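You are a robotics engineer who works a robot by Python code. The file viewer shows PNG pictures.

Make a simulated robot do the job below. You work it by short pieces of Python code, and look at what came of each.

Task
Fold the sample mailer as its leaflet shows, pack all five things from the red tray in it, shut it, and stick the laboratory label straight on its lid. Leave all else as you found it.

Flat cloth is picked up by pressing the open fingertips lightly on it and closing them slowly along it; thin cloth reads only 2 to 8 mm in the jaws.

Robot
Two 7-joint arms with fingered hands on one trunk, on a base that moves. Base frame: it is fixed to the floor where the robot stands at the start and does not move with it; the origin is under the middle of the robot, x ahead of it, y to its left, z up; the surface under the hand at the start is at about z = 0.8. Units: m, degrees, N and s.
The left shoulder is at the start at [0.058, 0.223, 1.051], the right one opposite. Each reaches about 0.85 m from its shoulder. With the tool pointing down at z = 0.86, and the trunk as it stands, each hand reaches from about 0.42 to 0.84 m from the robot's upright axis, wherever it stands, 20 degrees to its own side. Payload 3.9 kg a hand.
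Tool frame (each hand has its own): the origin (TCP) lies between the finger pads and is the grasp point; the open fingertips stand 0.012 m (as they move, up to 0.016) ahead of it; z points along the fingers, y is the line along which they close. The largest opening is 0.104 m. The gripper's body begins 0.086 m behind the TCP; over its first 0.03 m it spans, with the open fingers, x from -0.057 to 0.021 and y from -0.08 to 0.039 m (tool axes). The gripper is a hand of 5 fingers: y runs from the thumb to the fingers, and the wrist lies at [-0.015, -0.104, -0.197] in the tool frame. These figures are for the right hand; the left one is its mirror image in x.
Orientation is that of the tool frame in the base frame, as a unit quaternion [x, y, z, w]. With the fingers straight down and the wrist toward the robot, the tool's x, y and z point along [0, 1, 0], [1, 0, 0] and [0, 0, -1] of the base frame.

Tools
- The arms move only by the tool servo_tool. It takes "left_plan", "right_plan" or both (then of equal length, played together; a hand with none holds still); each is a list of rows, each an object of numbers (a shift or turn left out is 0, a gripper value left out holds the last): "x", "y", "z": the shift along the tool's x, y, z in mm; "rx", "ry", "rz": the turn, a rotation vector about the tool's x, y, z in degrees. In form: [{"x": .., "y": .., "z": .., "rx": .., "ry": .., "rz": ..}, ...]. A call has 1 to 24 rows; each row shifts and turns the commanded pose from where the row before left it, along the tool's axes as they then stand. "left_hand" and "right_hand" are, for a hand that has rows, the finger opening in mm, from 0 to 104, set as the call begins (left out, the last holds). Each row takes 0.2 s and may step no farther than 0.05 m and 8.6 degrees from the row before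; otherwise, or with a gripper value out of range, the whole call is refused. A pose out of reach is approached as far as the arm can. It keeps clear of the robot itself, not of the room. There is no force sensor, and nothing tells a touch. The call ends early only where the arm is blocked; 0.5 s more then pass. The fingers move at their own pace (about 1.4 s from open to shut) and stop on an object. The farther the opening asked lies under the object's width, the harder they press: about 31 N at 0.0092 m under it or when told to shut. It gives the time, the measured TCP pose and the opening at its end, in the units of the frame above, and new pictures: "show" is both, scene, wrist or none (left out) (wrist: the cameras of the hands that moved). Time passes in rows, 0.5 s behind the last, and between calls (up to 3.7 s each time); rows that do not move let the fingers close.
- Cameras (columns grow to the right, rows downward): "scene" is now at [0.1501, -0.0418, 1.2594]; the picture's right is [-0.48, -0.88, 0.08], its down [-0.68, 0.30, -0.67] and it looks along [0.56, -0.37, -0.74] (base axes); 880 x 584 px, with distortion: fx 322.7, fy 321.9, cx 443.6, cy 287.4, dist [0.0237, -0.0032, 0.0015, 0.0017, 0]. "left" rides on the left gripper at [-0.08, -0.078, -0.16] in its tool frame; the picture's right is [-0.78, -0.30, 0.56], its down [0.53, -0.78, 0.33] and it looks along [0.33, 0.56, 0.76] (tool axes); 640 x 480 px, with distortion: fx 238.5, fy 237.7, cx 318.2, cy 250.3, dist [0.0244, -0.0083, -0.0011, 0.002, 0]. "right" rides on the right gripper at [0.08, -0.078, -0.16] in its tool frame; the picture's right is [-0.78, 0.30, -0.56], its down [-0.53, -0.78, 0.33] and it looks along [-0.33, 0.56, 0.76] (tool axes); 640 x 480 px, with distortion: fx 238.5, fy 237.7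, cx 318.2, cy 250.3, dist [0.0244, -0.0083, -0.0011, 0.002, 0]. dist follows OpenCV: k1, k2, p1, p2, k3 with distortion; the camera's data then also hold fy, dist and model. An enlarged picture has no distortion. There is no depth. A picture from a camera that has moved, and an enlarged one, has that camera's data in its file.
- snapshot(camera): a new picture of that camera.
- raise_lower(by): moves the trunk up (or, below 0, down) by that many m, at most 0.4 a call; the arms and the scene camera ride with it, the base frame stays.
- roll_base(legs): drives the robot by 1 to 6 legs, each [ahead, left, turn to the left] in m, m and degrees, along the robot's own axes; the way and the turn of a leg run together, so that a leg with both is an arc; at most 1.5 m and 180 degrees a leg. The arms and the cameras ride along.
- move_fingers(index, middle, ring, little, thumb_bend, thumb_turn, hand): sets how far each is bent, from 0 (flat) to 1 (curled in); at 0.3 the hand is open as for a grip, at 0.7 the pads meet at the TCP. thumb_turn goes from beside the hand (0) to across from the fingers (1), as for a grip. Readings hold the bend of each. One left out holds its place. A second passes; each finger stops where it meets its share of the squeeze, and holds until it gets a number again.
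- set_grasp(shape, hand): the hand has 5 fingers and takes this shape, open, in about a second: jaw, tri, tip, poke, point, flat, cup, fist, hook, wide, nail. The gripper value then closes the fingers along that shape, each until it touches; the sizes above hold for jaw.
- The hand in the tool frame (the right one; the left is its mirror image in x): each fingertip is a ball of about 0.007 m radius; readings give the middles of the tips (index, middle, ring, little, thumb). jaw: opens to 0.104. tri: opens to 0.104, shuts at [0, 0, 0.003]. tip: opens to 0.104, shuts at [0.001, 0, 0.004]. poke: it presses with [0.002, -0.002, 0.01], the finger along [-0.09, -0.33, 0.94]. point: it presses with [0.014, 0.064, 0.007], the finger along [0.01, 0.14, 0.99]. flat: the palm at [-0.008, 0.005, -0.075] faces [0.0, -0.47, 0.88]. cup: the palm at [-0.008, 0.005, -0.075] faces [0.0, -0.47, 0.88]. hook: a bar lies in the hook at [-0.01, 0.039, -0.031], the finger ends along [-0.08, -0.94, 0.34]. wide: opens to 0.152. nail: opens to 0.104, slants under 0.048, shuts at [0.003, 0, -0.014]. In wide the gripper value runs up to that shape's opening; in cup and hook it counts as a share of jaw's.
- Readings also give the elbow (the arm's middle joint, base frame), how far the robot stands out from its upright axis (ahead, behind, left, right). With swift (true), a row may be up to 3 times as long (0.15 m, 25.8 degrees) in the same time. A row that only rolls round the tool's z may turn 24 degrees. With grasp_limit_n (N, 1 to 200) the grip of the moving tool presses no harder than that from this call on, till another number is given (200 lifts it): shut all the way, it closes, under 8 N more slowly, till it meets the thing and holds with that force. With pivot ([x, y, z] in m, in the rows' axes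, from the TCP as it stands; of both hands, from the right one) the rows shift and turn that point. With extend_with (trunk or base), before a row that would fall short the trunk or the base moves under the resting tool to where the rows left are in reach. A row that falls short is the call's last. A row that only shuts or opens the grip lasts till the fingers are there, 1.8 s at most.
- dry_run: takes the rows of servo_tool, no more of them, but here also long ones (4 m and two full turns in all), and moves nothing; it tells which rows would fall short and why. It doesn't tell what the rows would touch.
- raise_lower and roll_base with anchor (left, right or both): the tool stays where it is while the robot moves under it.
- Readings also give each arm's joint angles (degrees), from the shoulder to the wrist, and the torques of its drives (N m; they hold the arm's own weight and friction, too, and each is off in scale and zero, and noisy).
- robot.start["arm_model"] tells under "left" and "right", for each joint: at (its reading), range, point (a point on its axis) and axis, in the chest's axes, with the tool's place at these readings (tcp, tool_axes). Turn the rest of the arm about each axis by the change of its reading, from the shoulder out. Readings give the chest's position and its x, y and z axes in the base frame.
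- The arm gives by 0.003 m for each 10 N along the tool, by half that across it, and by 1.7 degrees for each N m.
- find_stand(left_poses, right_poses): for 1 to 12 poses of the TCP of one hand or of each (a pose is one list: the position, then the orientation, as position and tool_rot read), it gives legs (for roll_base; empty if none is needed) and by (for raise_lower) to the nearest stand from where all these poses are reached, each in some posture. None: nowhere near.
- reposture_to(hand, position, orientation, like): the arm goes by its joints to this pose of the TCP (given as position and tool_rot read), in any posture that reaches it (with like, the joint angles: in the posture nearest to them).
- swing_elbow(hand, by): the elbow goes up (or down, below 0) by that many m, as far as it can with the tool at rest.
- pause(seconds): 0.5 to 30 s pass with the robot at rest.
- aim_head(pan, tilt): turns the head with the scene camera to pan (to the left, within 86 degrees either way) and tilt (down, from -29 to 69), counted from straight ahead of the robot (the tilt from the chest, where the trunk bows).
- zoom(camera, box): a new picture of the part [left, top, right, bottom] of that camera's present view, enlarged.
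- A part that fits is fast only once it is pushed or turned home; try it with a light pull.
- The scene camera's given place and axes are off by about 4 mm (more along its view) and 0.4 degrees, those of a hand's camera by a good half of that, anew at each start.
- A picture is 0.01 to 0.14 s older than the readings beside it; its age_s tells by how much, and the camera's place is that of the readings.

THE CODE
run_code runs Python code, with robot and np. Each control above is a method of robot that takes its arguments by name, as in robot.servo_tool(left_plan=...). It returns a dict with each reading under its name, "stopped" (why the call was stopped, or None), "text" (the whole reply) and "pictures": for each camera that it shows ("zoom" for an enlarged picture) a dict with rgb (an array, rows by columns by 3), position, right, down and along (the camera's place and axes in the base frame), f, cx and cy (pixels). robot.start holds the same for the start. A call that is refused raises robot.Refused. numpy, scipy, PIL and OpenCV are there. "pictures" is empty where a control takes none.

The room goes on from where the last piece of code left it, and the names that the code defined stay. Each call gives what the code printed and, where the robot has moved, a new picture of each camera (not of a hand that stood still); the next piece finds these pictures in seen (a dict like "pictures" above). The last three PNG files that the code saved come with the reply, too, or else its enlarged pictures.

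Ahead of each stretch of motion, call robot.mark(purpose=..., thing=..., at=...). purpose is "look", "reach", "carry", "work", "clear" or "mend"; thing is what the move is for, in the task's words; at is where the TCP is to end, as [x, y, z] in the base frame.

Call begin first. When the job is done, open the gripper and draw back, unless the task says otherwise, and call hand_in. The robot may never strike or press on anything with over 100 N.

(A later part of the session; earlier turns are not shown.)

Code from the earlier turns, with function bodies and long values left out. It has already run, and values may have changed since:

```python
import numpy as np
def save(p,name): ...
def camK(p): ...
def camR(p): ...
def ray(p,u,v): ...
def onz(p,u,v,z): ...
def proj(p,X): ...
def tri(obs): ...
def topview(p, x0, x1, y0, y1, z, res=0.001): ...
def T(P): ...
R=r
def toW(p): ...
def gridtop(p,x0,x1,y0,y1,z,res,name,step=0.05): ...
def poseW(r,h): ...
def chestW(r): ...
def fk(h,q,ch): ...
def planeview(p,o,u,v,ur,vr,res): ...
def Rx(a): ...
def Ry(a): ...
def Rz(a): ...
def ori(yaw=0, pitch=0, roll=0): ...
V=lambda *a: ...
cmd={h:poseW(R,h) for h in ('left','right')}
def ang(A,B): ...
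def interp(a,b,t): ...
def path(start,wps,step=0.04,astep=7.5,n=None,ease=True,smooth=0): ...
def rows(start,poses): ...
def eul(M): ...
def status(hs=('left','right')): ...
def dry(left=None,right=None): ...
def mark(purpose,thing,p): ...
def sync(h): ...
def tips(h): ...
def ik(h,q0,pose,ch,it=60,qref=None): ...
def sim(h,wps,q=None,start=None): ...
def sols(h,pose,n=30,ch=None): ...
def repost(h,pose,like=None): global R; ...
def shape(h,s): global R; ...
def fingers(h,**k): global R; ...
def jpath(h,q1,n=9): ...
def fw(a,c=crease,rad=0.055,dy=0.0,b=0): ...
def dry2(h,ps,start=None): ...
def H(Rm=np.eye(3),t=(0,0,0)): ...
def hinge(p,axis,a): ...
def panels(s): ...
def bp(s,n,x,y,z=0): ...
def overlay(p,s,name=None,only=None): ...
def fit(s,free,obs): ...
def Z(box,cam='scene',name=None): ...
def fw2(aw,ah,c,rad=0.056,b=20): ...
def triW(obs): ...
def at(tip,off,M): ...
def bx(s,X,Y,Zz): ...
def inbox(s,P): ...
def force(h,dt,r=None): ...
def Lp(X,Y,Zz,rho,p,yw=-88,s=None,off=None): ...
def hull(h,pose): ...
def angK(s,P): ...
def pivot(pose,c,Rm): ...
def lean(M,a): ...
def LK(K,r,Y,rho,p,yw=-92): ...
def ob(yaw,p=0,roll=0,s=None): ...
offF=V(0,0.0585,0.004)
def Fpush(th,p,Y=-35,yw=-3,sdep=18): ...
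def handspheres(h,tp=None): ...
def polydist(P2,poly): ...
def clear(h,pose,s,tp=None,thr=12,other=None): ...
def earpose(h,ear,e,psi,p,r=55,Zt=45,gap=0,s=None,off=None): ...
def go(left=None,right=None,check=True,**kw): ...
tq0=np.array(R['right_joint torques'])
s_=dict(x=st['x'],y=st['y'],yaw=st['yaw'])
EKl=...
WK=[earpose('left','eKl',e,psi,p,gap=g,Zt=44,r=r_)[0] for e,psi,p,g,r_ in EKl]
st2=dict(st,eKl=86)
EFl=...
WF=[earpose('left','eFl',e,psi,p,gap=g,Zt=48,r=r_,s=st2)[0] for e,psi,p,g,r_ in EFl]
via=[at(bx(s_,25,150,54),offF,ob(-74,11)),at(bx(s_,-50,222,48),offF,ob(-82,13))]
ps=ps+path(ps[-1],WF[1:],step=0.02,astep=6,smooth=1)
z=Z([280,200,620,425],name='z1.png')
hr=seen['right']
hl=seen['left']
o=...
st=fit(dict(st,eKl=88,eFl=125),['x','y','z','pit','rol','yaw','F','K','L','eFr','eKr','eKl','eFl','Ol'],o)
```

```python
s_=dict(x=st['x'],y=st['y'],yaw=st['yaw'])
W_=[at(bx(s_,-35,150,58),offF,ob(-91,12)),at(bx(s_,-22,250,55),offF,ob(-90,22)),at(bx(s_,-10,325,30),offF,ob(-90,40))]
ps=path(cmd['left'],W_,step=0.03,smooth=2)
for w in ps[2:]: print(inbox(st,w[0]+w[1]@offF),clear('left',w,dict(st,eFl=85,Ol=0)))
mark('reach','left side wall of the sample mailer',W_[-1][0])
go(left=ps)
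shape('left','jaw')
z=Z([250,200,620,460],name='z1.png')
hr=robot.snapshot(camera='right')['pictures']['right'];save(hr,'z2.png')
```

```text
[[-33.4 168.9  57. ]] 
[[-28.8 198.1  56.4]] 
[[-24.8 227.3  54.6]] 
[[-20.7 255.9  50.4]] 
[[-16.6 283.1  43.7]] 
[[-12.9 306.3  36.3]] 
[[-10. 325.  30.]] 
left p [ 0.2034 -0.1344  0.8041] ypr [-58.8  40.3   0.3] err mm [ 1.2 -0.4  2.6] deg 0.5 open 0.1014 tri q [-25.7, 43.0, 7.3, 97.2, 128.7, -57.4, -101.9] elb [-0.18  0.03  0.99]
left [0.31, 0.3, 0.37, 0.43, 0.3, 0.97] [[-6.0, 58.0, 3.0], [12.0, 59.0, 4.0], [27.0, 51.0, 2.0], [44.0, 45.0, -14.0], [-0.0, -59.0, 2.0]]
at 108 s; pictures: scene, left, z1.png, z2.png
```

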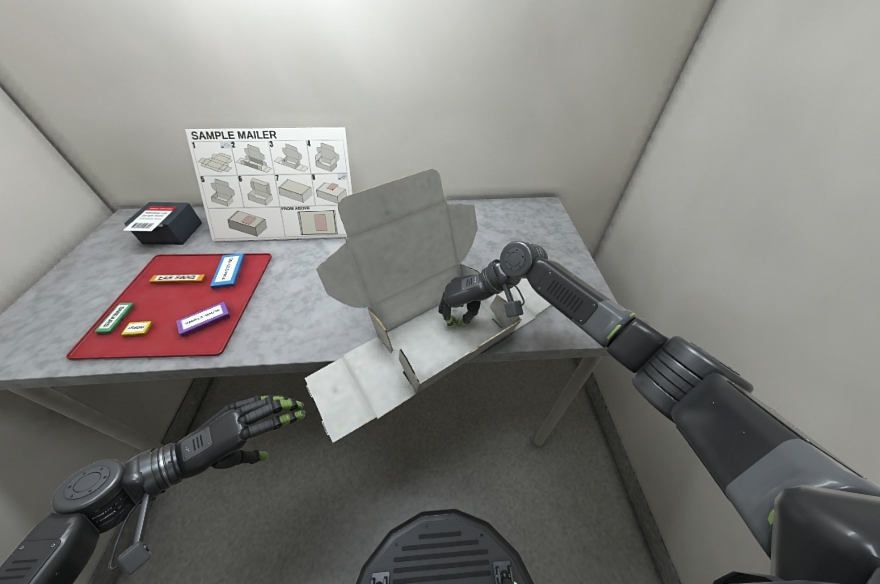

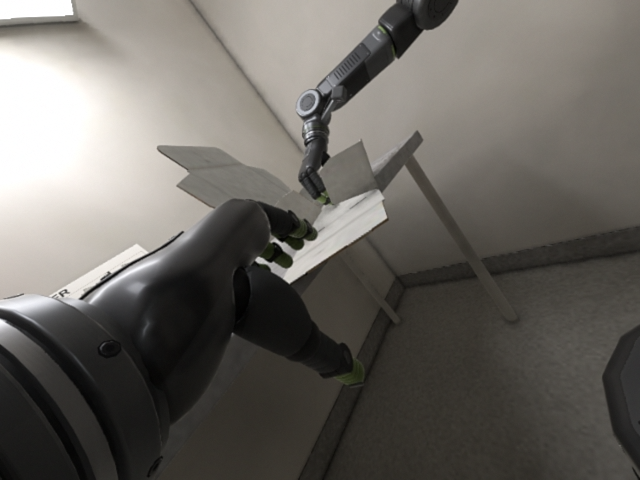

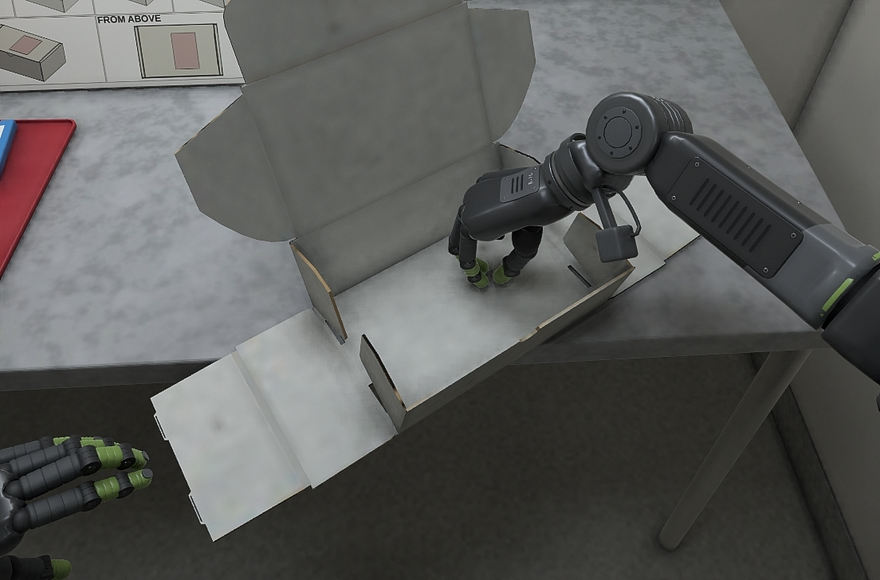

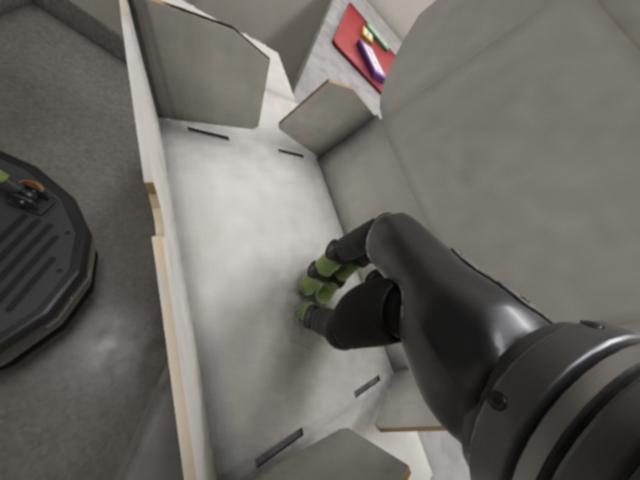

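```python
hl=seen['left']
o=[(z,'base',-43.3,-121.8,579,275),(z,'F',-162.5,-125,634,268),(z,'eFr',-145,-201.5,580,213),(z,'eFr',-88,-200,564,240),(z,'F',-162.5,125,406,410),(z,'K',162.5,-125,498,144),(z,'fl',292.7,188.7,175,155),(z,'fr',292.7,-188.7,528,11),(z,'L',322.5,117.5,240,88),(z,'K',162.5,125,290,241),(z,'F',-82.5,125,397,432),(z,'Il',75.7,294.7,151,399),(z,'Il',-75.7,294.7,212,540),(z,'Ol',-82.7,209.2,312,488),(z,'eFl',-145,201.5,362,335),
(hr,'base',43.3,121.8,291,153),(hr,'base',-43.3,121.8,208,133),(hr,'base',-43.3,-121.8,279,447),(hr,'base',43.3,-121.8,367,386),(hr,'eKr',88,-200,377,429),(hr,'eFr',-88,-200,346,430),(hr,'eKl',88,200,279,125),(hr,'eKl',145,201.5,328,79),(hr,'eFl',-88,200,257,127),(hr,'eFl',-145,201.5,269,58),(hl,'Il',-75.7,294.7,388,219),(hl,'Ol',-82.7,209.2,385,198),(hl,'F',-162.5,125,362,139)]
st=fit(dict(st,eFl=88,z=0.805,pit=0,rol=0),['x','y','yaw','F','K','L','eFr','eKr','eKl','eFl','Ol'],o)
print(bp(st,'Il',0,298),inbox(st,bp(st,'Il',0,298)))
```

```text
{'x': 0.4006, 'y': -0.449, 'z': 0.805, 'yaw': 31.0, 'pit': 0, 'F': 75.4, 'K': 72.4, 'L': -1.4, 'Ol': -0.5, 'Or': 0, 'rol': 0, 'eKl': 92.3, 'fl': 5.9, 'eFr': 89.8, 'eKr': 82.4, 'eFl': 95.9} res [-0.5  2.4 -0.6  0.3 -1.7  1.6 -0.2  2.  -1.2  0.8  0.6 -0.8  0.3 -1.1
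  0.2 -1.8  1.1  0.1 -0.1  2.8  0.5  1.9 -0.2  0.8  0.9  2.6  0.5  0.6
  2.6 -0.1  0.3 -0.6  0.3 -0.6  3.   1.4  2.2  0.2  2.1 -0.8 -0.3  1.8
  0.   0.4 -1.   0.  -2.7 -1.6 -0.5 -0.9 -4.3  1.3 -4.3  1.5 -4.1  1.7]
[ 0.247122   -0.19356971  0.80351213] [[  0.  298.   -2.5]]
at 108 s; pictures: none, as the robot has not moved
```

```python
s_=dict(x=st['x'],y=st['y'],yaw=st['yaw'])
def jawtips(h,op):
    m=1 if h=='right' else -1;y=op/2+6.5
    return np.array([[6*m,y,3.5],[-11*m,y,4],[-28*m,y+1,0],[-43*m,y*0.92+3,-12-7*op/104],[0,-y-1,2.5]])/1000
def sidepose(h,O,I,r,p,op,gap=0,X=-8,s=None,yw=90):
    s=s or st;n='l' if h=='left' else 'r';m=1 if h=='left' else -1
    t=dict(s);t['O'+n]=O;t['I'+n]=I
    A=panels(t)['I'+n][0];c=(A@V(X,m*(215.5+r),-(8.2+gap),1))[:3]/1000
    M=Rz(s['yaw'])@ori(-m*yw,p)
    return at(c,V(m*0.0025,op/2000+0.0065,0.004),M),t
Rnow=poseW(R,'right')
SA=[(0,0,105,52,12),(0,0,66,52,12),(12,0,66,52,4),(30,5,64,52,0),(50,10,63,52,0),(70,15,62,52,0),(88,20,62,52,0)]
WA=[]
for O,I,r_,p,g in SA:
    w,t=sidepose('left',O,I,r_,p,104,g);WA.append(w);print(O,I,inbox(st,w[0]+jawtips('left',104)[[0,4]]@w[1].T).tolist(),clear('left',w,t,jawtips('left',104),other=Rnow))
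SB=[(90,45,62,52,76),(90,70,62,38,72),(90,90,62,25,70),(90,115,60,12,60),(90,135,55,2,47),(90,160,46,0,28),(90,180,42,0,9)]
WB=[]
for O,I,r_,p,op in SB:
    w,t=sidepose('left',O,I,r_,p,op);WB.append(w);print(O,I,inbox(st,w[0]+jawtips('left',op)[[0,4]]@w[1].T).tolist(),clear('left',w,t,jawtips('left',op),other=Rnow))
print(dry2('left',WA+WB));sim('left',WA+WB)
```

```text
0 0 [[-16.5, 320.9, -20.9], [-10.5, 394.3, -113.3]] 
0 0 [[-16.5, 281.9, -20.9], [-10.5, 355.3, -113.3]] Il:lit -0
12 0 [[-16.5, 281.1, 19.4], [-10.5, 354.5, -73.0]] Il:mid -2
30 5 [[-16.5, 261.1, 73.5], [-10.5, 334.5, -18.8]] Il:ring -1
50 10 [[-16.5, 222.6, 117.5], [-10.5, 296.1, 25.1]] Il:mid 0
70 15 [[-16.5, 170.8, 143.3], [-10.5, 244.2, 50.9]] Il:mid 0
88 20 [[-16.5, 118.5, 148.7], [-10.5, 191.9, 56.3]] Il:mid 0
90 45 [[-16.5, 87.4, 136.5], [-10.5, 143.6, 66.2]] Ol:th 8, Il:mid 0
90 70 [[-16.5, 68.7, 115.2], [-10.5, 137.1, 63.0]] Ol:th 1, Sl:th 7, Il:mid 0
90 90 [[-16.5, 61.3, 93.8], [-10.5, 137.8, 59.2]] Ol:th 2, Sl:th 6, Il:mid 0
90 115 [[-16.5, 64.4, 66.6], [-10.5, 137.0, 52.2]] Ol:th 1, Sl:th 1, Il:mid 0
90 135 [[-16.5, 77.0, 50.5], [-10.5, 138.0, 49.4]] Ol:th -1, Sl:th -1, Il:mid 0
90 160 [[-16.5, 97.9, 41.9], [-10.5, 139.9, 42.9]] eFl:idx 11, Ol:th 3, Sl:th 3, Il:mid 0
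90 180 [[-16.5, 113.0, 39.2], [-10.5, 136.0, 40.2]] eFl:idx -4, eKl:ring 2, Ol:th 0, Sl:th 3, Il:mid 0
every row is in reach
[ 0.206 -0.146  0.741] [-59.  52.   0.] q [ -14   29    6   73  130  -76 -117] err 0 0 elb [-0.15 -0.03  0.93] wr [0.11 0.05 0.78]
[ 0.226 -0.18   0.741] [-59.  52.   0.] q [ -12   26    5   75  126  -72 -115] err 0 0 elb [-0.14 -0.05  0.92] wr [0.13 0.02 0.78]
[ 0.227 -0.18   0.781] [-59.  52.   0.] q [ -15   26    9   85  123  -70 -107] err 0 0 elb [-0.15 -0.05  0.92] wr [0.13 0.02 0.82]
[ 0.237 -0.197  0.836] [-59.  52.   0.] q [-17  27  10  97 121 -65 -97] err 0 0 elb [-0.16 -0.04  0.93] wr [ 0.14 -0.    0.87]
[ 0.257 -0.23   0.88 ] [-59.  52.   0.] q [-14  28   7 106 116 -58 -87] err 0 0 elb [-0.15 -0.04  0.93] wr [ 0.16 -0.03  0.92]
[ 0.284 -0.275  0.905] [-59.  52.   0.] q [ -8  27   0 110 109 -51 -79] err 0 0 elb [-0.12 -0.04  0.92] wr [ 0.18 -0.08  0.94]
[ 0.311 -0.32   0.911] [-59.  52.   0.] q [ -2  24  -7 108 102 -46 -74] err 0 0 elb [-0.08 -0.06  0.91] wr [ 0.21 -0.12  0.95]
[ 0.331 -0.354  0.91 ] [-59.  52.   0.] q [  3  21 -13 105  97 -44 -71] err 0 0 elb [-0.06 -0.08  0.9 ] wr [ 0.23 -0.16  0.95]
[ 0.338 -0.365  0.898] [-59.  38.   0.] q [ 11  27 -22 108  75 -43 -45] err 0 0 elb [-0.02 -0.05  0.92] wr [ 0.25 -0.18  0.99]
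[ 0.34  -0.368  0.885] [-59.  25.   0.] q [ 18  27 -27 109  60 -54 -29] err 0 0 elb [ 0.02 -0.05  0.93] wr [ 0.26 -0.21  1.02]
[ 0.34  -0.368  0.868] [-59.  12.   0.] q [ 25  25 -33 107  52 -66 -20] err 0 0 elb [ 0.05 -0.06  0.94] wr [ 0.28 -0.24  1.04]
[ 0.336 -0.363  0.859] [-59.   2.   0.] q [ 30  23 -37 105  48 -75 -15] err 0 0 elb [ 0.08 -0.07  0.95] wr [ 0.29 -0.26  1.05]
[ 0.331 -0.353  0.851] [-59.  -0.   0.] q [ 30  24 -37 105  48 -76 -15] err 0 0 elb [ 0.07 -0.07  0.95] wr [ 0.29 -0.26  1.05]
[ 0.328 -0.348  0.849] [-59.  -0.   0.] q [ 29  25 -37 105  48 -75 -15] err 0 0 elb [ 0.07 -0.06  0.95] wr [ 0.29 -0.25  1.05]
at 108 s; pictures: scene
```

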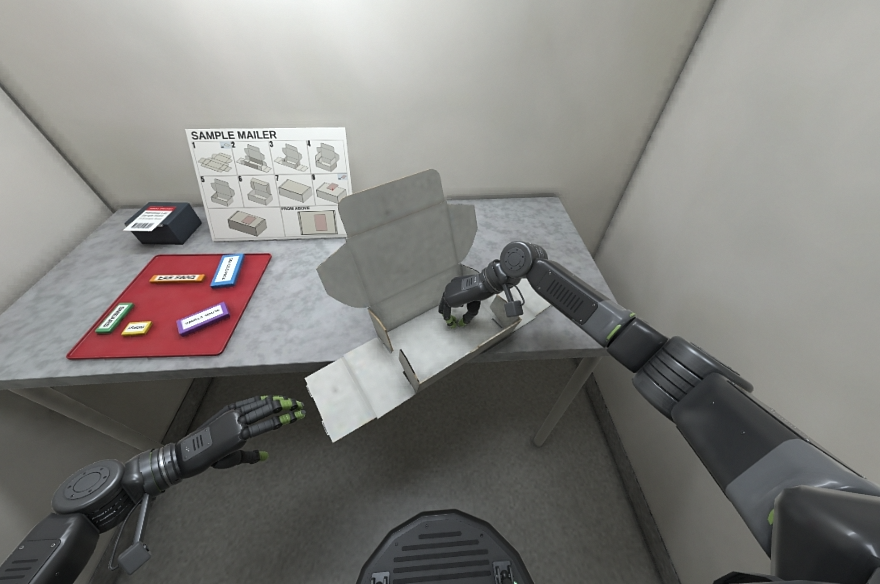

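```python
ps=path(cmd['left'],WA[:2],step=0.022,astep=6,smooth=1)
ps=ps+path(ps[-1],WA[2:],step=0.02,smooth=1)
print(len(ps))
mark('work','left side wall of the sample mailer',WA[-1][0])
go(left=ps)
z=Z([280,200,620,425],name='z1.png')
hr=robot.snapshot(camera='right')['pictures']['right'];save(hr,'z2.png')
```

```text
21
left p [ 0.3098 -0.3205  0.9138] ypr [-58.9  52.1   0.3] err mm [-0.8 -0.9  3. ] deg 0.3 open 0.101 jaw q [1.0, 35.6, -18.0, 109.3, 113.7, -34.2, -78.6] elb [-0.07 -0.01  0.95]
at 113 s; pictures: scene, right, left, z1.png, z2.png
```

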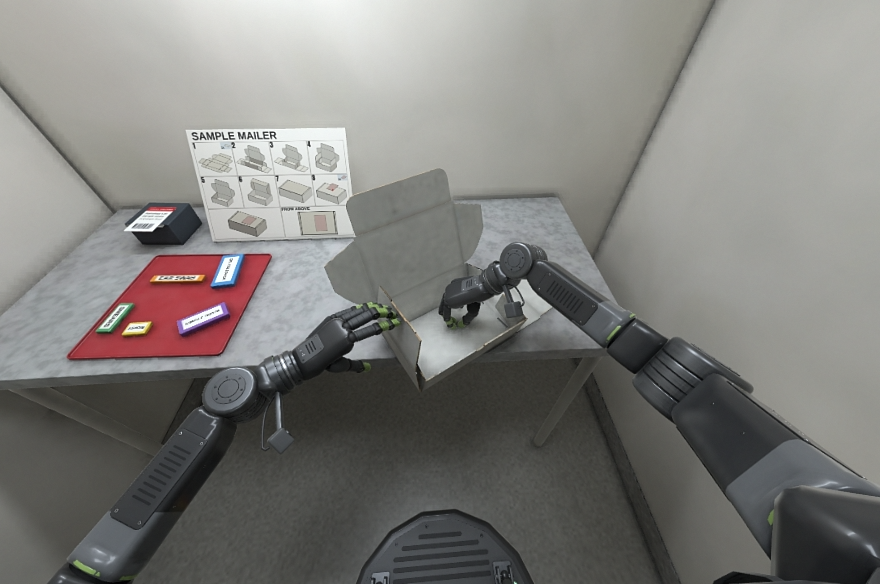

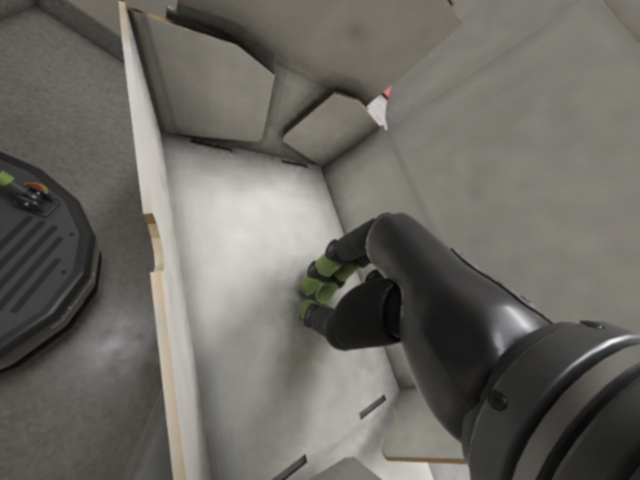

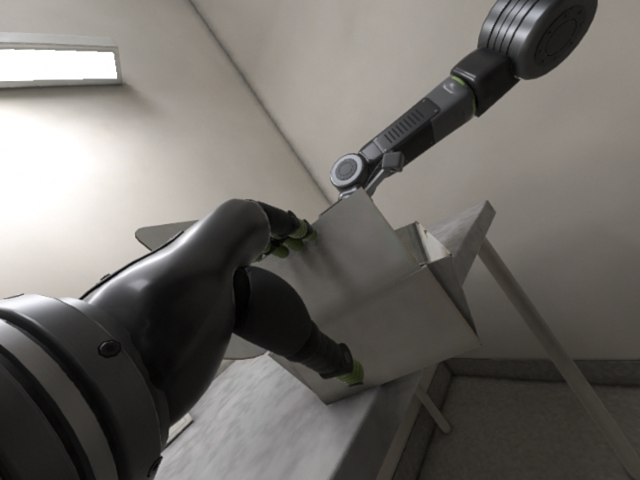

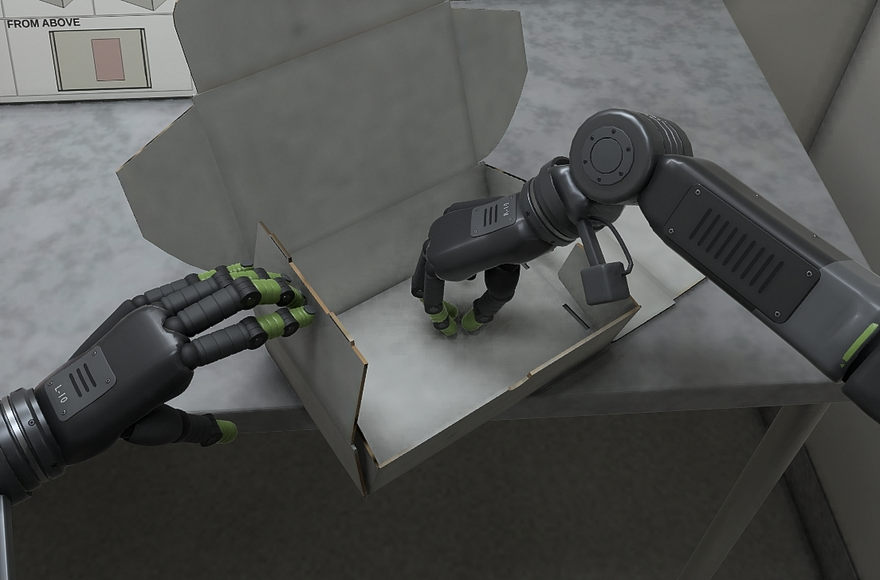

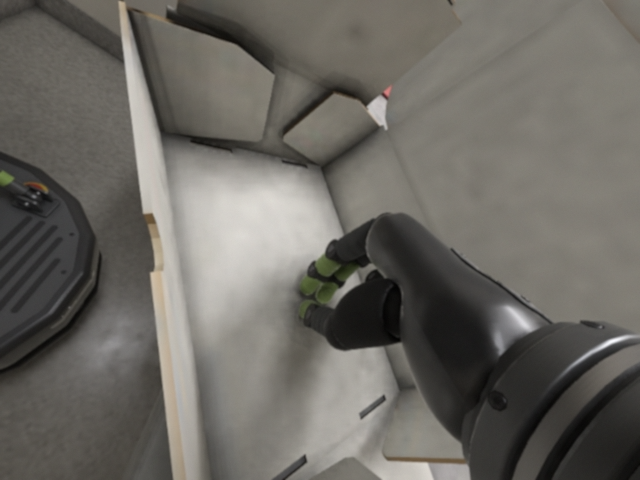

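```python
hl=seen['left']
o=[(z,'base',-43.3,-121.8,576,316),(z,'F',-162.5,-125,639,307),(z,'eFr',-145,-201.5,578,243),(z,'eFr',-88,-200,559,274),(z,'F',-162.5,125,379,467),(z,'K',162.5,-125,485,165),(z,'fl',292.7,188.7,117,173),(z,'fr',292.7,-188.7,519,11),(z,'L',322.5,117.5,192,96),(z,'Ol',-82.7,127.5,365,494),(z,'Il',75.7,294.7,261,221),(z,'Il',-75.7,294.7,367,362),(z,'Ol',-82.7,209.2,352,445),
(hr,'base',43.3,121.8,294,163),(hr,'base',-43.3,121.8,211,145),(hr,'base',43.3,-121.8,372.5,406),(hr,'eKr',88,-200,384,457),(hr,'eKl',88,200,283,140),(hr,'eKl',145,201.5,334,92),(hr,'eFl',-88,200,261,141),(hr,'eFl',-145,201.5,275,75),(hl,'Il',-75.7,294.7,361,187),(hl,'Ol',-82.7,209.2,424,262),(hl,'Ol',-82.7,127.5,479,344),(hl,'Ol',82.7,127.5,327,404)]
st=fit(dict(st,Ol=85,Il=15),['x','y','yaw','F','K','L','eFr','eKr','eKl','eFl','Ol','Il'],o)
print(force('right',np.array(R['right_joint torques'])-tq0),inbox(st,tips('right')),inbox(st,tips('left')));status()
overlay(hr,st,'z1.png');overlay(hl,st,'z2.png')
```

```text
{'x': 0.4031, 'y': -0.4621, 'z': 0.805, 'yaw': 30.5, 'pit': 0, 'F': 75.7, 'K': 74.0, 'L': -3.9, 'Ol': 87.3, 'Or': 0, 'rol': 0, 'eKl': 94.3, 'fl': 5.9, 'eFr': 87.3, 'eKr': 82.9, 'eFl': 99.3, 'Il': 16.5} res [-1.2  2.3 -0.1  0.5  0.1  1.3  1.7  2.2 -2.   1.4 -0.2 -0.6 -0.7 -0.
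  0.  -1.  -0.7  2.3 -0.2  3.7 -0.3 -0.7  0.1 -0.2  2.2  3.8  2.2 -0.9
  1.  -0.8  4.9  1.6  1.9 -0.8  0.3 -0.2 -2.   1.  -1.5  0.3  0.5 -0.2
 -1.1  1.2 -2.8  1.3 -3.8 -5.2 -1.7 -4.8]
(array([-3.1,  0.7, 12.9]), array([ 0.56, -0.96, -0.07,  0.26, -0.08, -0.05, -0.04])) [[  6.6 -10.7   7.3]
 [ 21.4 -20.7   6.4]
 [ 20.  -46.9  63.5]
 [ 27.  -55.4  71.3]
 [  1.4 -28.9   6.5]] [[-14.6 130.8 151.9]
 [  3.3 129.6 151.9]
 [ 19.4 132.4 153.4]
 [ 34.5 149.6 163.9]
 [ -9.  204.1  60.4]]
left p [ 0.3098 -0.3205  0.9138] ypr [-58.9  52.1   0.3] err mm [-0.8 -0.9  3. ] deg 0.3 open 0.101 jaw q [1.0, 35.6, -18.0, 109.3, 113.7, -34.2, -78.6] elb [-0.07 -0.01  0.95]
right p [ 0.4211 -0.4781  0.816 ] ypr [81.   4.   0.1] err mm [0.5 4.8 7. ] deg 0.4 open 0.0055 tri q [50.2, 22.6, -53.4, 67.5, 82.3, -64.2, -55.9] elb [ 0.16 -0.75  1.02]
at 113 s; pictures: z1.png, z2.png
```

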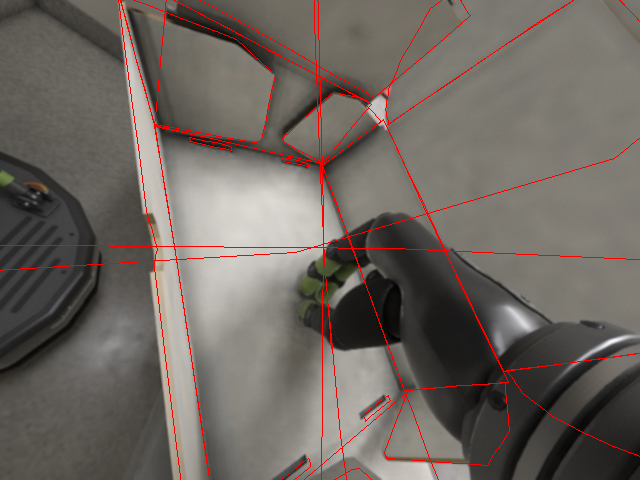

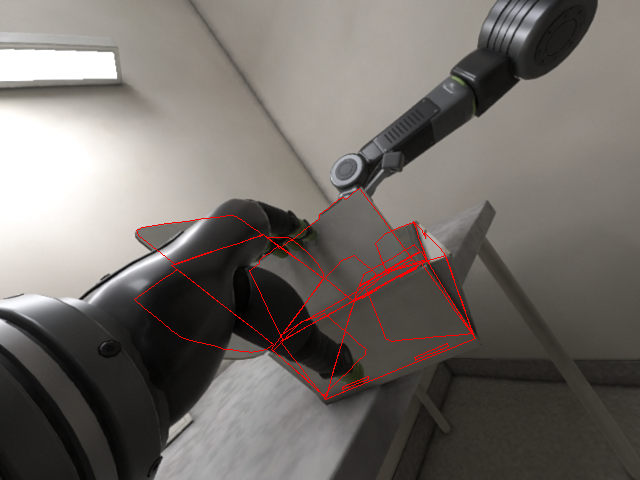

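```python
s_=dict(x=st['x'],y=st['y'],yaw=st['yaw']);Rnow=poseW(R,'right')
SB=[(90,30,60,52,80),(90,48,60,48,72),(90,70,60,37,70),(90,92,60,24,68)]
WB=[]
for O,I,r_,p,op in SB:
    w,t=sidepose('left',O,I,r_,p,op);WB.append(w);print(O,I,inbox(st,w[0]+jawtips('left',op)[[0,4]]@w[1].T).tolist(),clear('left',w,t,jawtips('left',op),other=Rnow))
ps=path(cmd['left'],WB,step=0.012,astep=4.5,smooth=1)
print(len(ps))
mark('work','left inner wall of the sample mailer',WB[-1][0])
go(left=ps,lh=68)
z=Z([300,240,560,412],name='z1.png')
hr=robot.snapshot(camera='right')['pictures']['right'];save(hr,'z2.png')
print(inbox(st,tips('left')))
```

```text
90 30 [[-16.5, 103.4, 143.2], [-10.5, 162.0, 69.7]] Il:mid 0
90 48 [[-16.5, 86.2, 133.0], [-10.5, 144.5, 69.8]] Ol:th 9, Sl:th 12, Il:mid 0
90 70 [[-16.5, 70.6, 114.5], [-10.5, 138.3, 64.7]] Ol:th 3, Sl:th 8, Il:mid 0
90 92 [[-16.5, 62.9, 91.6], [-10.5, 138.2, 59.2]] Ol:th 3, Sl:th 6, Il:mid 0, OTHER ring-palm 43
11
left p [ 0.343  -0.3802  0.8931] ypr [-59.2  25.    0.4] err mm [ 0.4 -0.1  8.7] deg 1.1 open 0.069 jaw q [29.2, 36.3, -44.4, 109.3, 60.8, -41.5, -16.9] elb [ 0.05 -0.01  0.98]
[[-16.2  62.5  99.6]
 [  0.2  61.4 101.1]
 [ 16.7  63.4 105.2]
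 [ 31.7  67.5 117.5]
 [-10.7 137.9  66.7]]
at 115 s; pictures: scene, left, z1.png, z2.png
```

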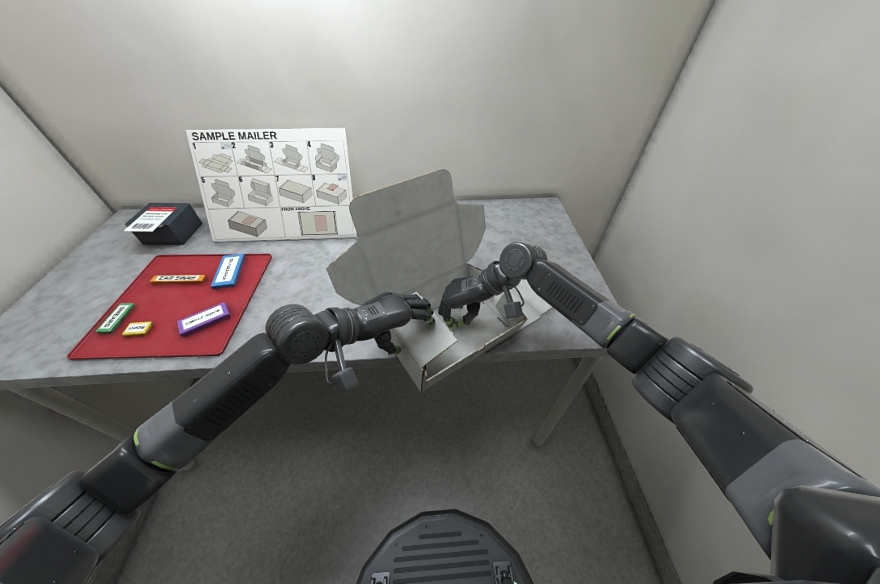

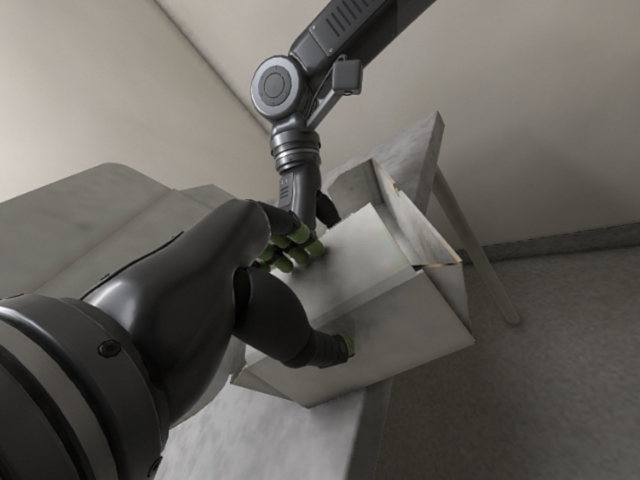

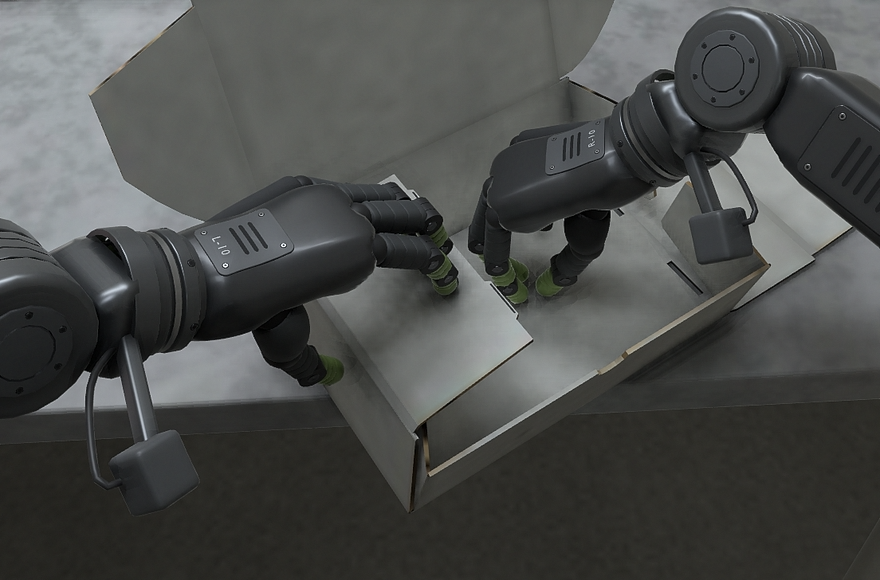

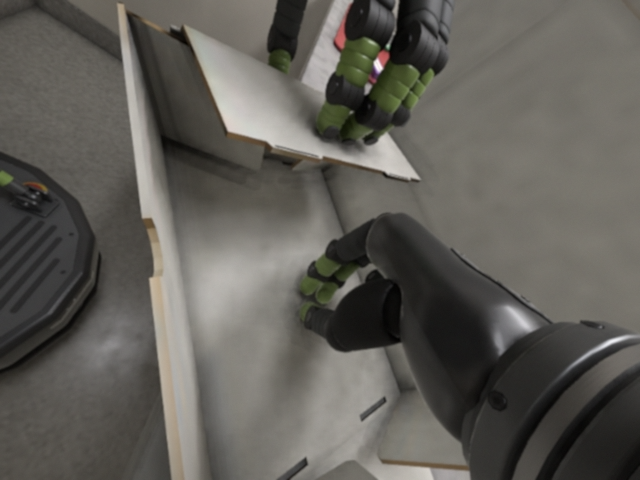

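```python
hl=seen['left']
zr=Z([110,0,430,240],'right','z1.png')
zl=Z([340,170,500,370],'left','z2.png')
zs=Z([400,345,460,395],'scene','z3.png')
print(R['left_joint torques'],R['left_fingertips'])
```

```text
[7.65, 3.29, 2.23, 2.95, -0.27, -0.5, 0.05] [[-0.0062, 0.0402, 0.0049], [0.0103, 0.0419, 0.0042], [0.0268, 0.0418, -0.0003], [0.0419, 0.0434, -0.013], [-0.0004, -0.042, 0.0029]]
at 115 s; pictures: z1.png, z2.png, z3.png
```

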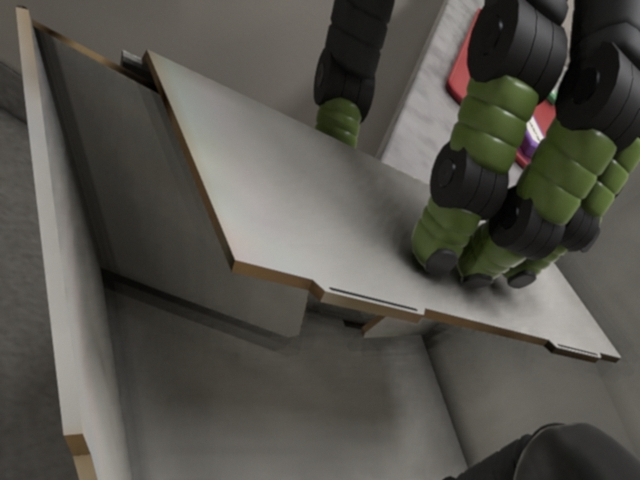

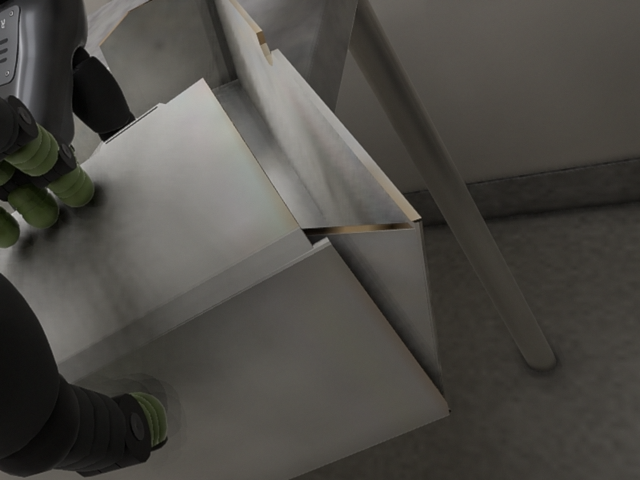

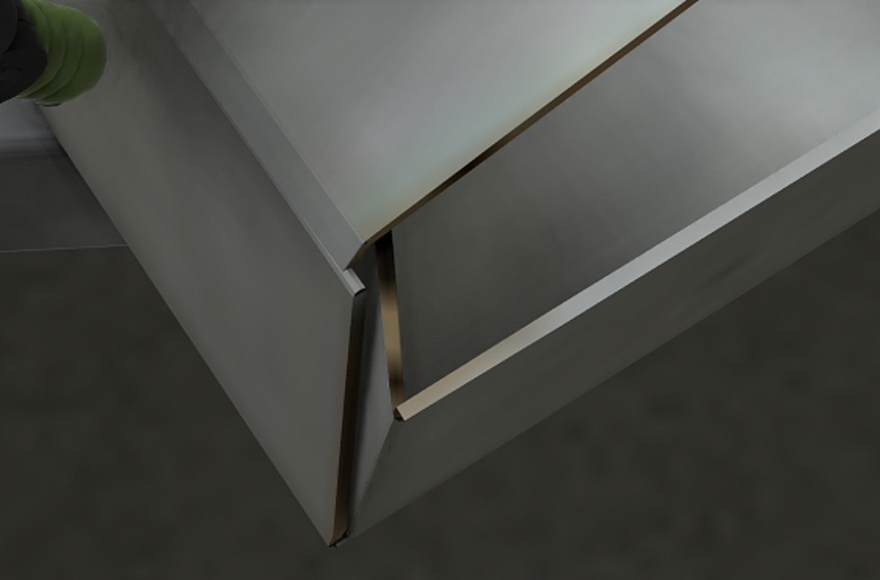

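```python
_pan=panels
def panels(s):
    out=_pan(s)
    for n,m in (('l',1),('r',-1)):
        d=s.get('d'+n,0)
        if d:
            O=out['O'+n][0];g=s.get('I'+n,0)
            S=O@hinge((0,m*209.2,0),(m,0,0),g/2+d);I=S@hinge((0,m*215.5,0),(m,0,0),g/2-d)
            out['S'+n]=(S,out['S'+n][1]);out['I'+n]=(I,out['I'+n][1])
    return out
o=[(z,'base',-43.3,-121.8,686,279),(z,'F',-162.5,-125,769,266),(z,'eFr',-145,-201.5,686,183),(z,'eFr',-88,-200,660,224),(z,'F',-162.5,125,428,475),(z,'K',162.5,-125,567,80),(z,'fl',292.7,188.7,90,96),(z,'Ol',-82.7,127.5,411,512),(z,'Il',75.7,294.7,394,176),(z,'Il',-75.7,294.7,533,341),(z,'Ol',-82.7,209.2,415,438),
(hr,'base',43.3,-121.8,373,409),(hr,'eKr',88,-200,380,460),(zr,'eKl',88,200,364,334),(zr,'eFl',-88,200,296,337),(zr,'Il',-75.7,294.7,233,266),(zr,'Il',75.7,294.7,619,359),(zr,'F',-162.5,125,24,8),(zr,'Il',-79,215.5,148,54),
(zl,'Il',-75.7,294.7,203,79),(zl,'Ol',-82.7,209.2,326,238),(zl,'Ol',-82.7,127.5,450,411),(zl,'F',-162.5,125,418,221),(hl,'Ol',82.7,127.5,308,407),(hl,'K',162.5,125,230,381)]
st=fit(dict(st,Ol=88,Il=85,eFl=108),['x','y','yaw','F','K','L','eFr','eKr','eKl','eFl','Ol','Il','dl'],o)
for n,x,y in (('eFl',-157.5,177),('eFl',-145,201),('eKl',157.5,177),('eKl',145,201),('Il',0,215.5),('Il',0,235),('Ol',0,209.2)): print(n,inbox(st,bp(st,n,x,y)))
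overlay(zr,st,'z1.png',only=['eFl','eKl','Il','Sl','F','K','Ol','slotl0','slotl1']);overlay(zl,st,'z2.png',only=['eFl','Il','Sl','F','Ol'])
```

```text
{'x': 0.4031, 'y': -0.4613, 'z': 0.805, 'yaw': 30.4, 'pit': 0, 'F': 75.4, 'K': 76.3, 'L': -2.9, 'Ol': 95.6, 'Or': 0, 'rol': 0, 'eKl': 115.0, 'fl': 5.9, 'eFr': 87.8, 'eKr': 80.7, 'eFl': 121.5, 'Il': 74.6, 'dl': 43.4} res [ -4.3   2.3  -3.3   1.7  -0.3   2.1   2.7   2.4  -5.3   2.6   0.2   1.5
  -2.3   1.7  -4.4   3.4  -0.1   2.8  -1.6   2.4  -3.4   2.6   2.6  -2.
   1.1  -0.4   0.9  -0.6  -8.5  -3.9  -1.3  -1.8   0.6   1.4  -8.6 -24.9
  -6.3  -1.2  -5.    4.5 -16.6  -4.3 -17.8 -11.9 -21.8  -4.7  -3.5  -3.5
   1.5  -3.3]
eFl [[-58.5  97.8  82.8]]
eFl [[-35.5  85.3  75.8]]
eKl [[ 54.5 103.   83. ]]
eKl [[30.4 92.9 76. ]]
Il [[  0.  113.2  80.7]]
Il [[-0. 94. 84.]]
Ol [[  0.  119.5  80.3]]
at 115 s; pictures: z1.png, z2.png
```

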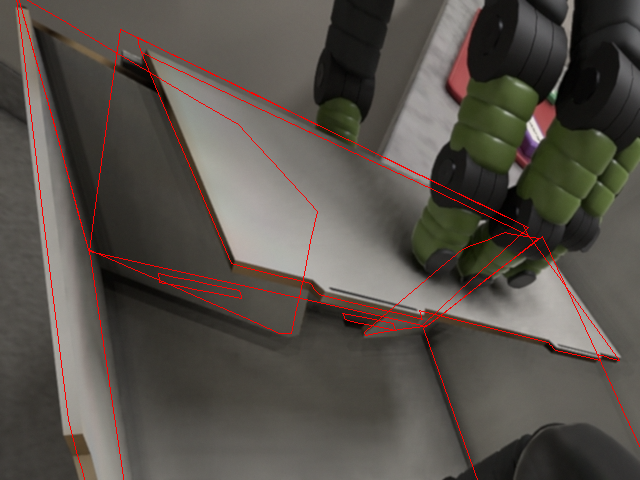

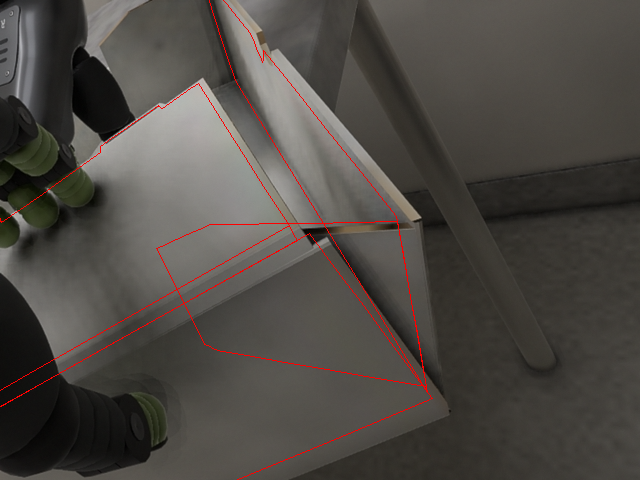

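```python
stb=dict(st,dl=0)
SB=[(88,70,60,33,68,2),(80,52,60,42,68,3),(62,42,60,46,68,4),(45,35,60,46,68,12)]
WB=[sidepose('left',O,I,r_,p,op,g,s=stb)[0] for O,I,r_,p,op,g in SB]
for w in WB: print(inbox(st,w[0]+jawtips('left',68)[[0,4]]@w[1].T).tolist())
ps=path(cmd['left'],WB,step=0.02,astep=5,smooth=1)
mark('mend','left side wall of the sample mailer',WB[-1][0])
go(left=ps)
z=Z([280,200,620,425],name='z1.png')
hr=robot.snapshot(camera='right')['pictures']['right'];save(hr,'z2.png')
```

```text
[[-16.5, 75.4, 118.3], [-10.5, 144.7, 74.5]]
[[-16.5, 108.5, 138.0], [-10.5, 170.1, 83.8]]
[[-16.5, 164.3, 138.9], [-10.5, 222.0, 80.6]]
[[-16.5, 218.9, 118.3], [-10.5, 276.5, 60.0]]
left p [ 0.268  -0.253   0.8995] ypr [-59.5  46.3   0.2] err mm [ 0.2 -1.6  1.9] deg 0.4 open 0.0687 jaw q [-9.4, 47.7, -10.9, 112.7, 124.1, -36.1, -84.3] elb [-0.11  0.05  0.99]
at 119 s; pictures: scene, left, z1.png, z2.png
```

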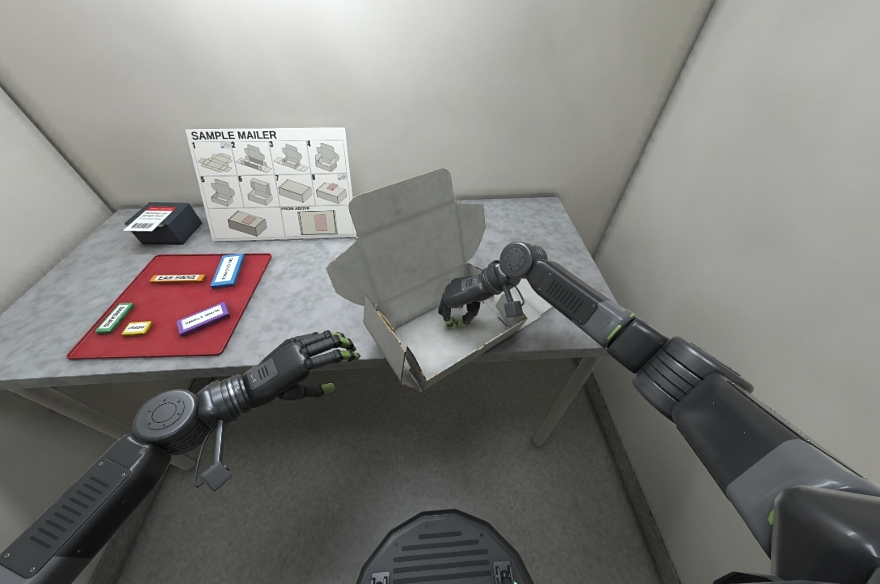

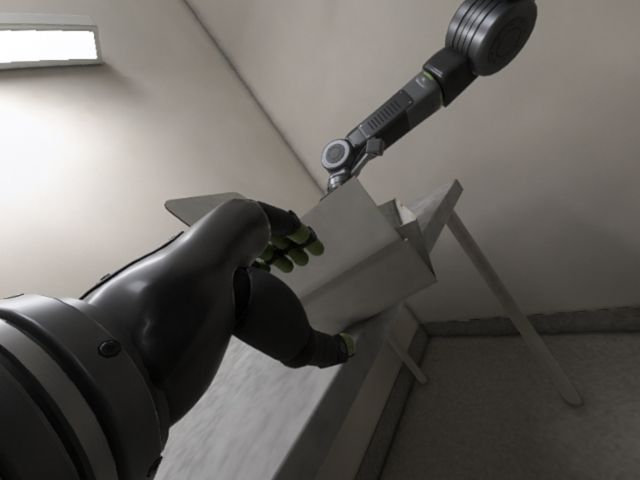

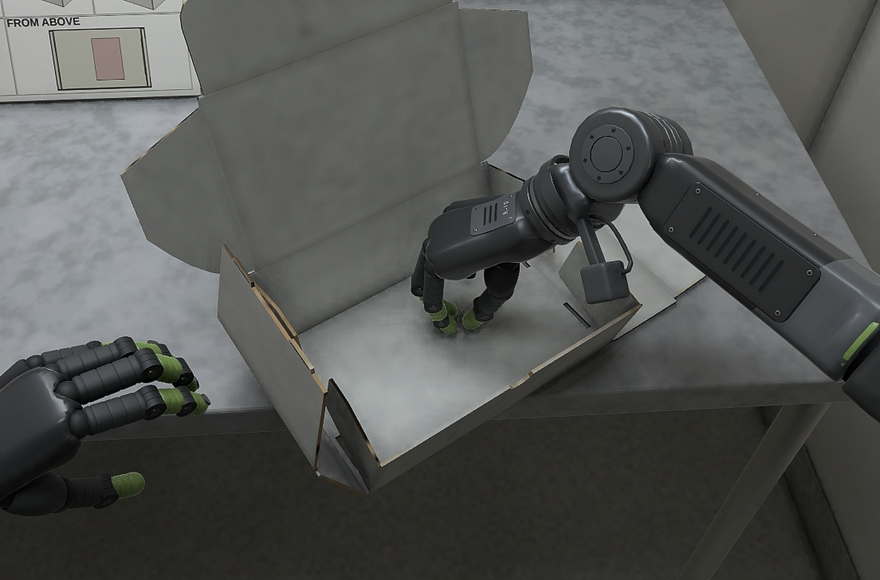

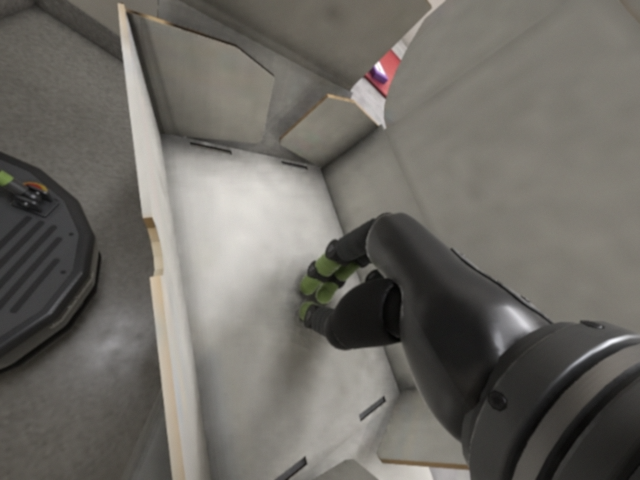

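```python
hl=seen['left']
o=[(z,'base',-43.3,-121.8,577,314),(z,'F',-162.5,-125,640,305),(z,'eFr',-145,-201.5,580,241),(z,'eFr',-88,-200,559,272),(z,'F',-162.5,125,380,466),(z,'K',162.5,-125,488,164),(z,'fl',292.7,188.7,121,174),(z,'fr',292.7,-188.7,527,12),(z,'L',322.5,117.5,198,97),(z,'Ol',-82.7,127.5,366,493),(z,'Il',75.7,294.7,224,245),(z,'Il',-75.7,294.7,325,392),(z,'Ol',-82.7,209.2,316,474),(z,'eFl',-145,201.5,329,380),
(hr,'base',43.3,121.8,294.5,164),(hr,'base',-43.3,121.8,211,146),(hr,'base',43.3,-121.8,372.5,408),(hr,'eKr',88,-200,382,460),(hr,'eKl',88,200,280,140),(hr,'eKl',145,201.5,329,95),(hr,'eFl',-88,200,261,143),(hr,'eFl',-145,201.5,274,76),(hl,'Il',-75.7,294.7,356,178),(hl,'Ol',-82.7,209.2,407,238),(hl,'Ol',-82.7,127.5,437,280)]
st=fit(dict(st,Ol=60,Il=45,dl=0,eFl=98,eKl=94),['x','y','yaw','F','K','L','eFr','eKr','eKl','eFl','Ol','Il'],o)
overlay(z,st,'z1.png')
```

```text
{'x': 0.4043, 'y': -0.4636, 'z': 0.805, 'yaw': 30.5, 'pit': 0, 'F': 76.5, 'K': 74.9, 'L': -2.1, 'Ol': 63.2, 'Or': 0, 'rol': 0, 'eKl': 92.6, 'fl': 5.9, 'eFr': 87.2, 'eKr': 82.5, 'eFl': 95.7, 'Il': 41.4, 'dl': 0} res [-0.6  2.6 -0.2 -0.5 -0.9  1.3  3.1  2.9 -1.5 -1.3 -0.7 -0.8  0.4  0.7
 -1.  -2.3 -0.6  2.3  0.9  2.7 -0.   0.   0.7  0.2  0.5  3.1  2.7 -0.6
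  0.9  0.3  0.1  0.9  3.6  1.8  0.7 -0.3  0.6  1.2 -1.2 -0.7 -3.1 -2.5
  0.3 -0.8 -4.4  0.1 -5.2  1.2 -5.6 -1.3]
at 119 s; pictures: z1.png
```

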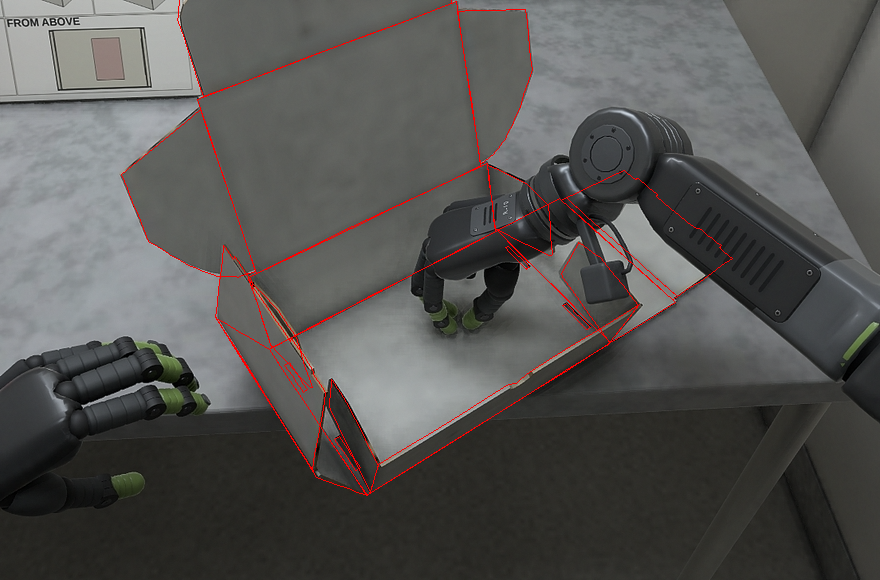

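```python
s_=dict(x=st['x'],y=st['y'],yaw=st['yaw'])
def tritips(h,op):
    m=1 if h=='right' else -1;y=op/2+6.5
    return np.array([[9*m,y,4],[-9*m,y,4],[-25*m,-7,-56],[-37*m,-8,-62],[0,-y-1,2.5]])/1000
def Fpinch(s,F,pitch,Y=-45,r=57,up=0):
    a=np.radians(F);return (bx(s,-82.5-(r+up)*np.cos(a),Y,(r+up)*np.sin(a)-1),ob(0,pitch,s=s))
g=Fpinch(s_,76.5,11)
WR=[(bx(s_,0,-38,70),ob(48,4)),(bx(s_,-50,-42,108),ob(25,8)),Fpinch(s_,76.5,11,up=45),g]
psR=path(cmd['right'],WR,step=0.025,astep=6,smooth=2)
for i,w in enumerate(psR): print(i,clear('right',w,st,tritips('right',min(36,5+8*i)),thr=8))
s3=dict(x=0.422,y=-0.45,yaw=10)
print(dry2('right',WR+[Fpinch(s3,89,-8)]));sim('right',WR+[Fpinch(s3,89,-8)])
```

```text
0 
1 
2 
3 
4 
5 
6 
7 
8 
9 
10 
11 
12 
13 
every row is in reach
[ 0.424 -0.496  0.876] [78.5  4.   0. ] q [ 53  27 -52  76  83 -68 -48] err 0 0 elb [ 0.16 -0.77  1.04] wr [ 0.41 -0.61  1.07]
[ 0.383 -0.525  0.914] [55.5  8.   0. ] q [ 45  41 -48 103  67 -59 -11] err 0 0 elb [ 0.1  -0.84  1.04] wr [ 0.32 -0.64  1.09]
[ 0.336 -0.556  0.904] [30.5 11.   0. ] q [ 30  48 -43 123  36 -60  27] err 0 0 elb [ 0.04 -0.87  1.02] wr [ 0.22 -0.64  1.08]
[ 0.345 -0.551  0.86 ] [30.5 11.   0. ] q [ 27  45 -45 117  31 -54  26] err 0 0 elb [ 0.03 -0.86  1.  ] wr [ 0.23 -0.64  1.03]
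[ 0.348 -0.509  0.862] [10. -8.  0.] q [ 38  27 -49 109  27 -90  43] err 0 0 elb [ 0.11 -0.77  0.98] wr [ 0.28 -0.54  1.07]
at 119 s; pictures: scene
```

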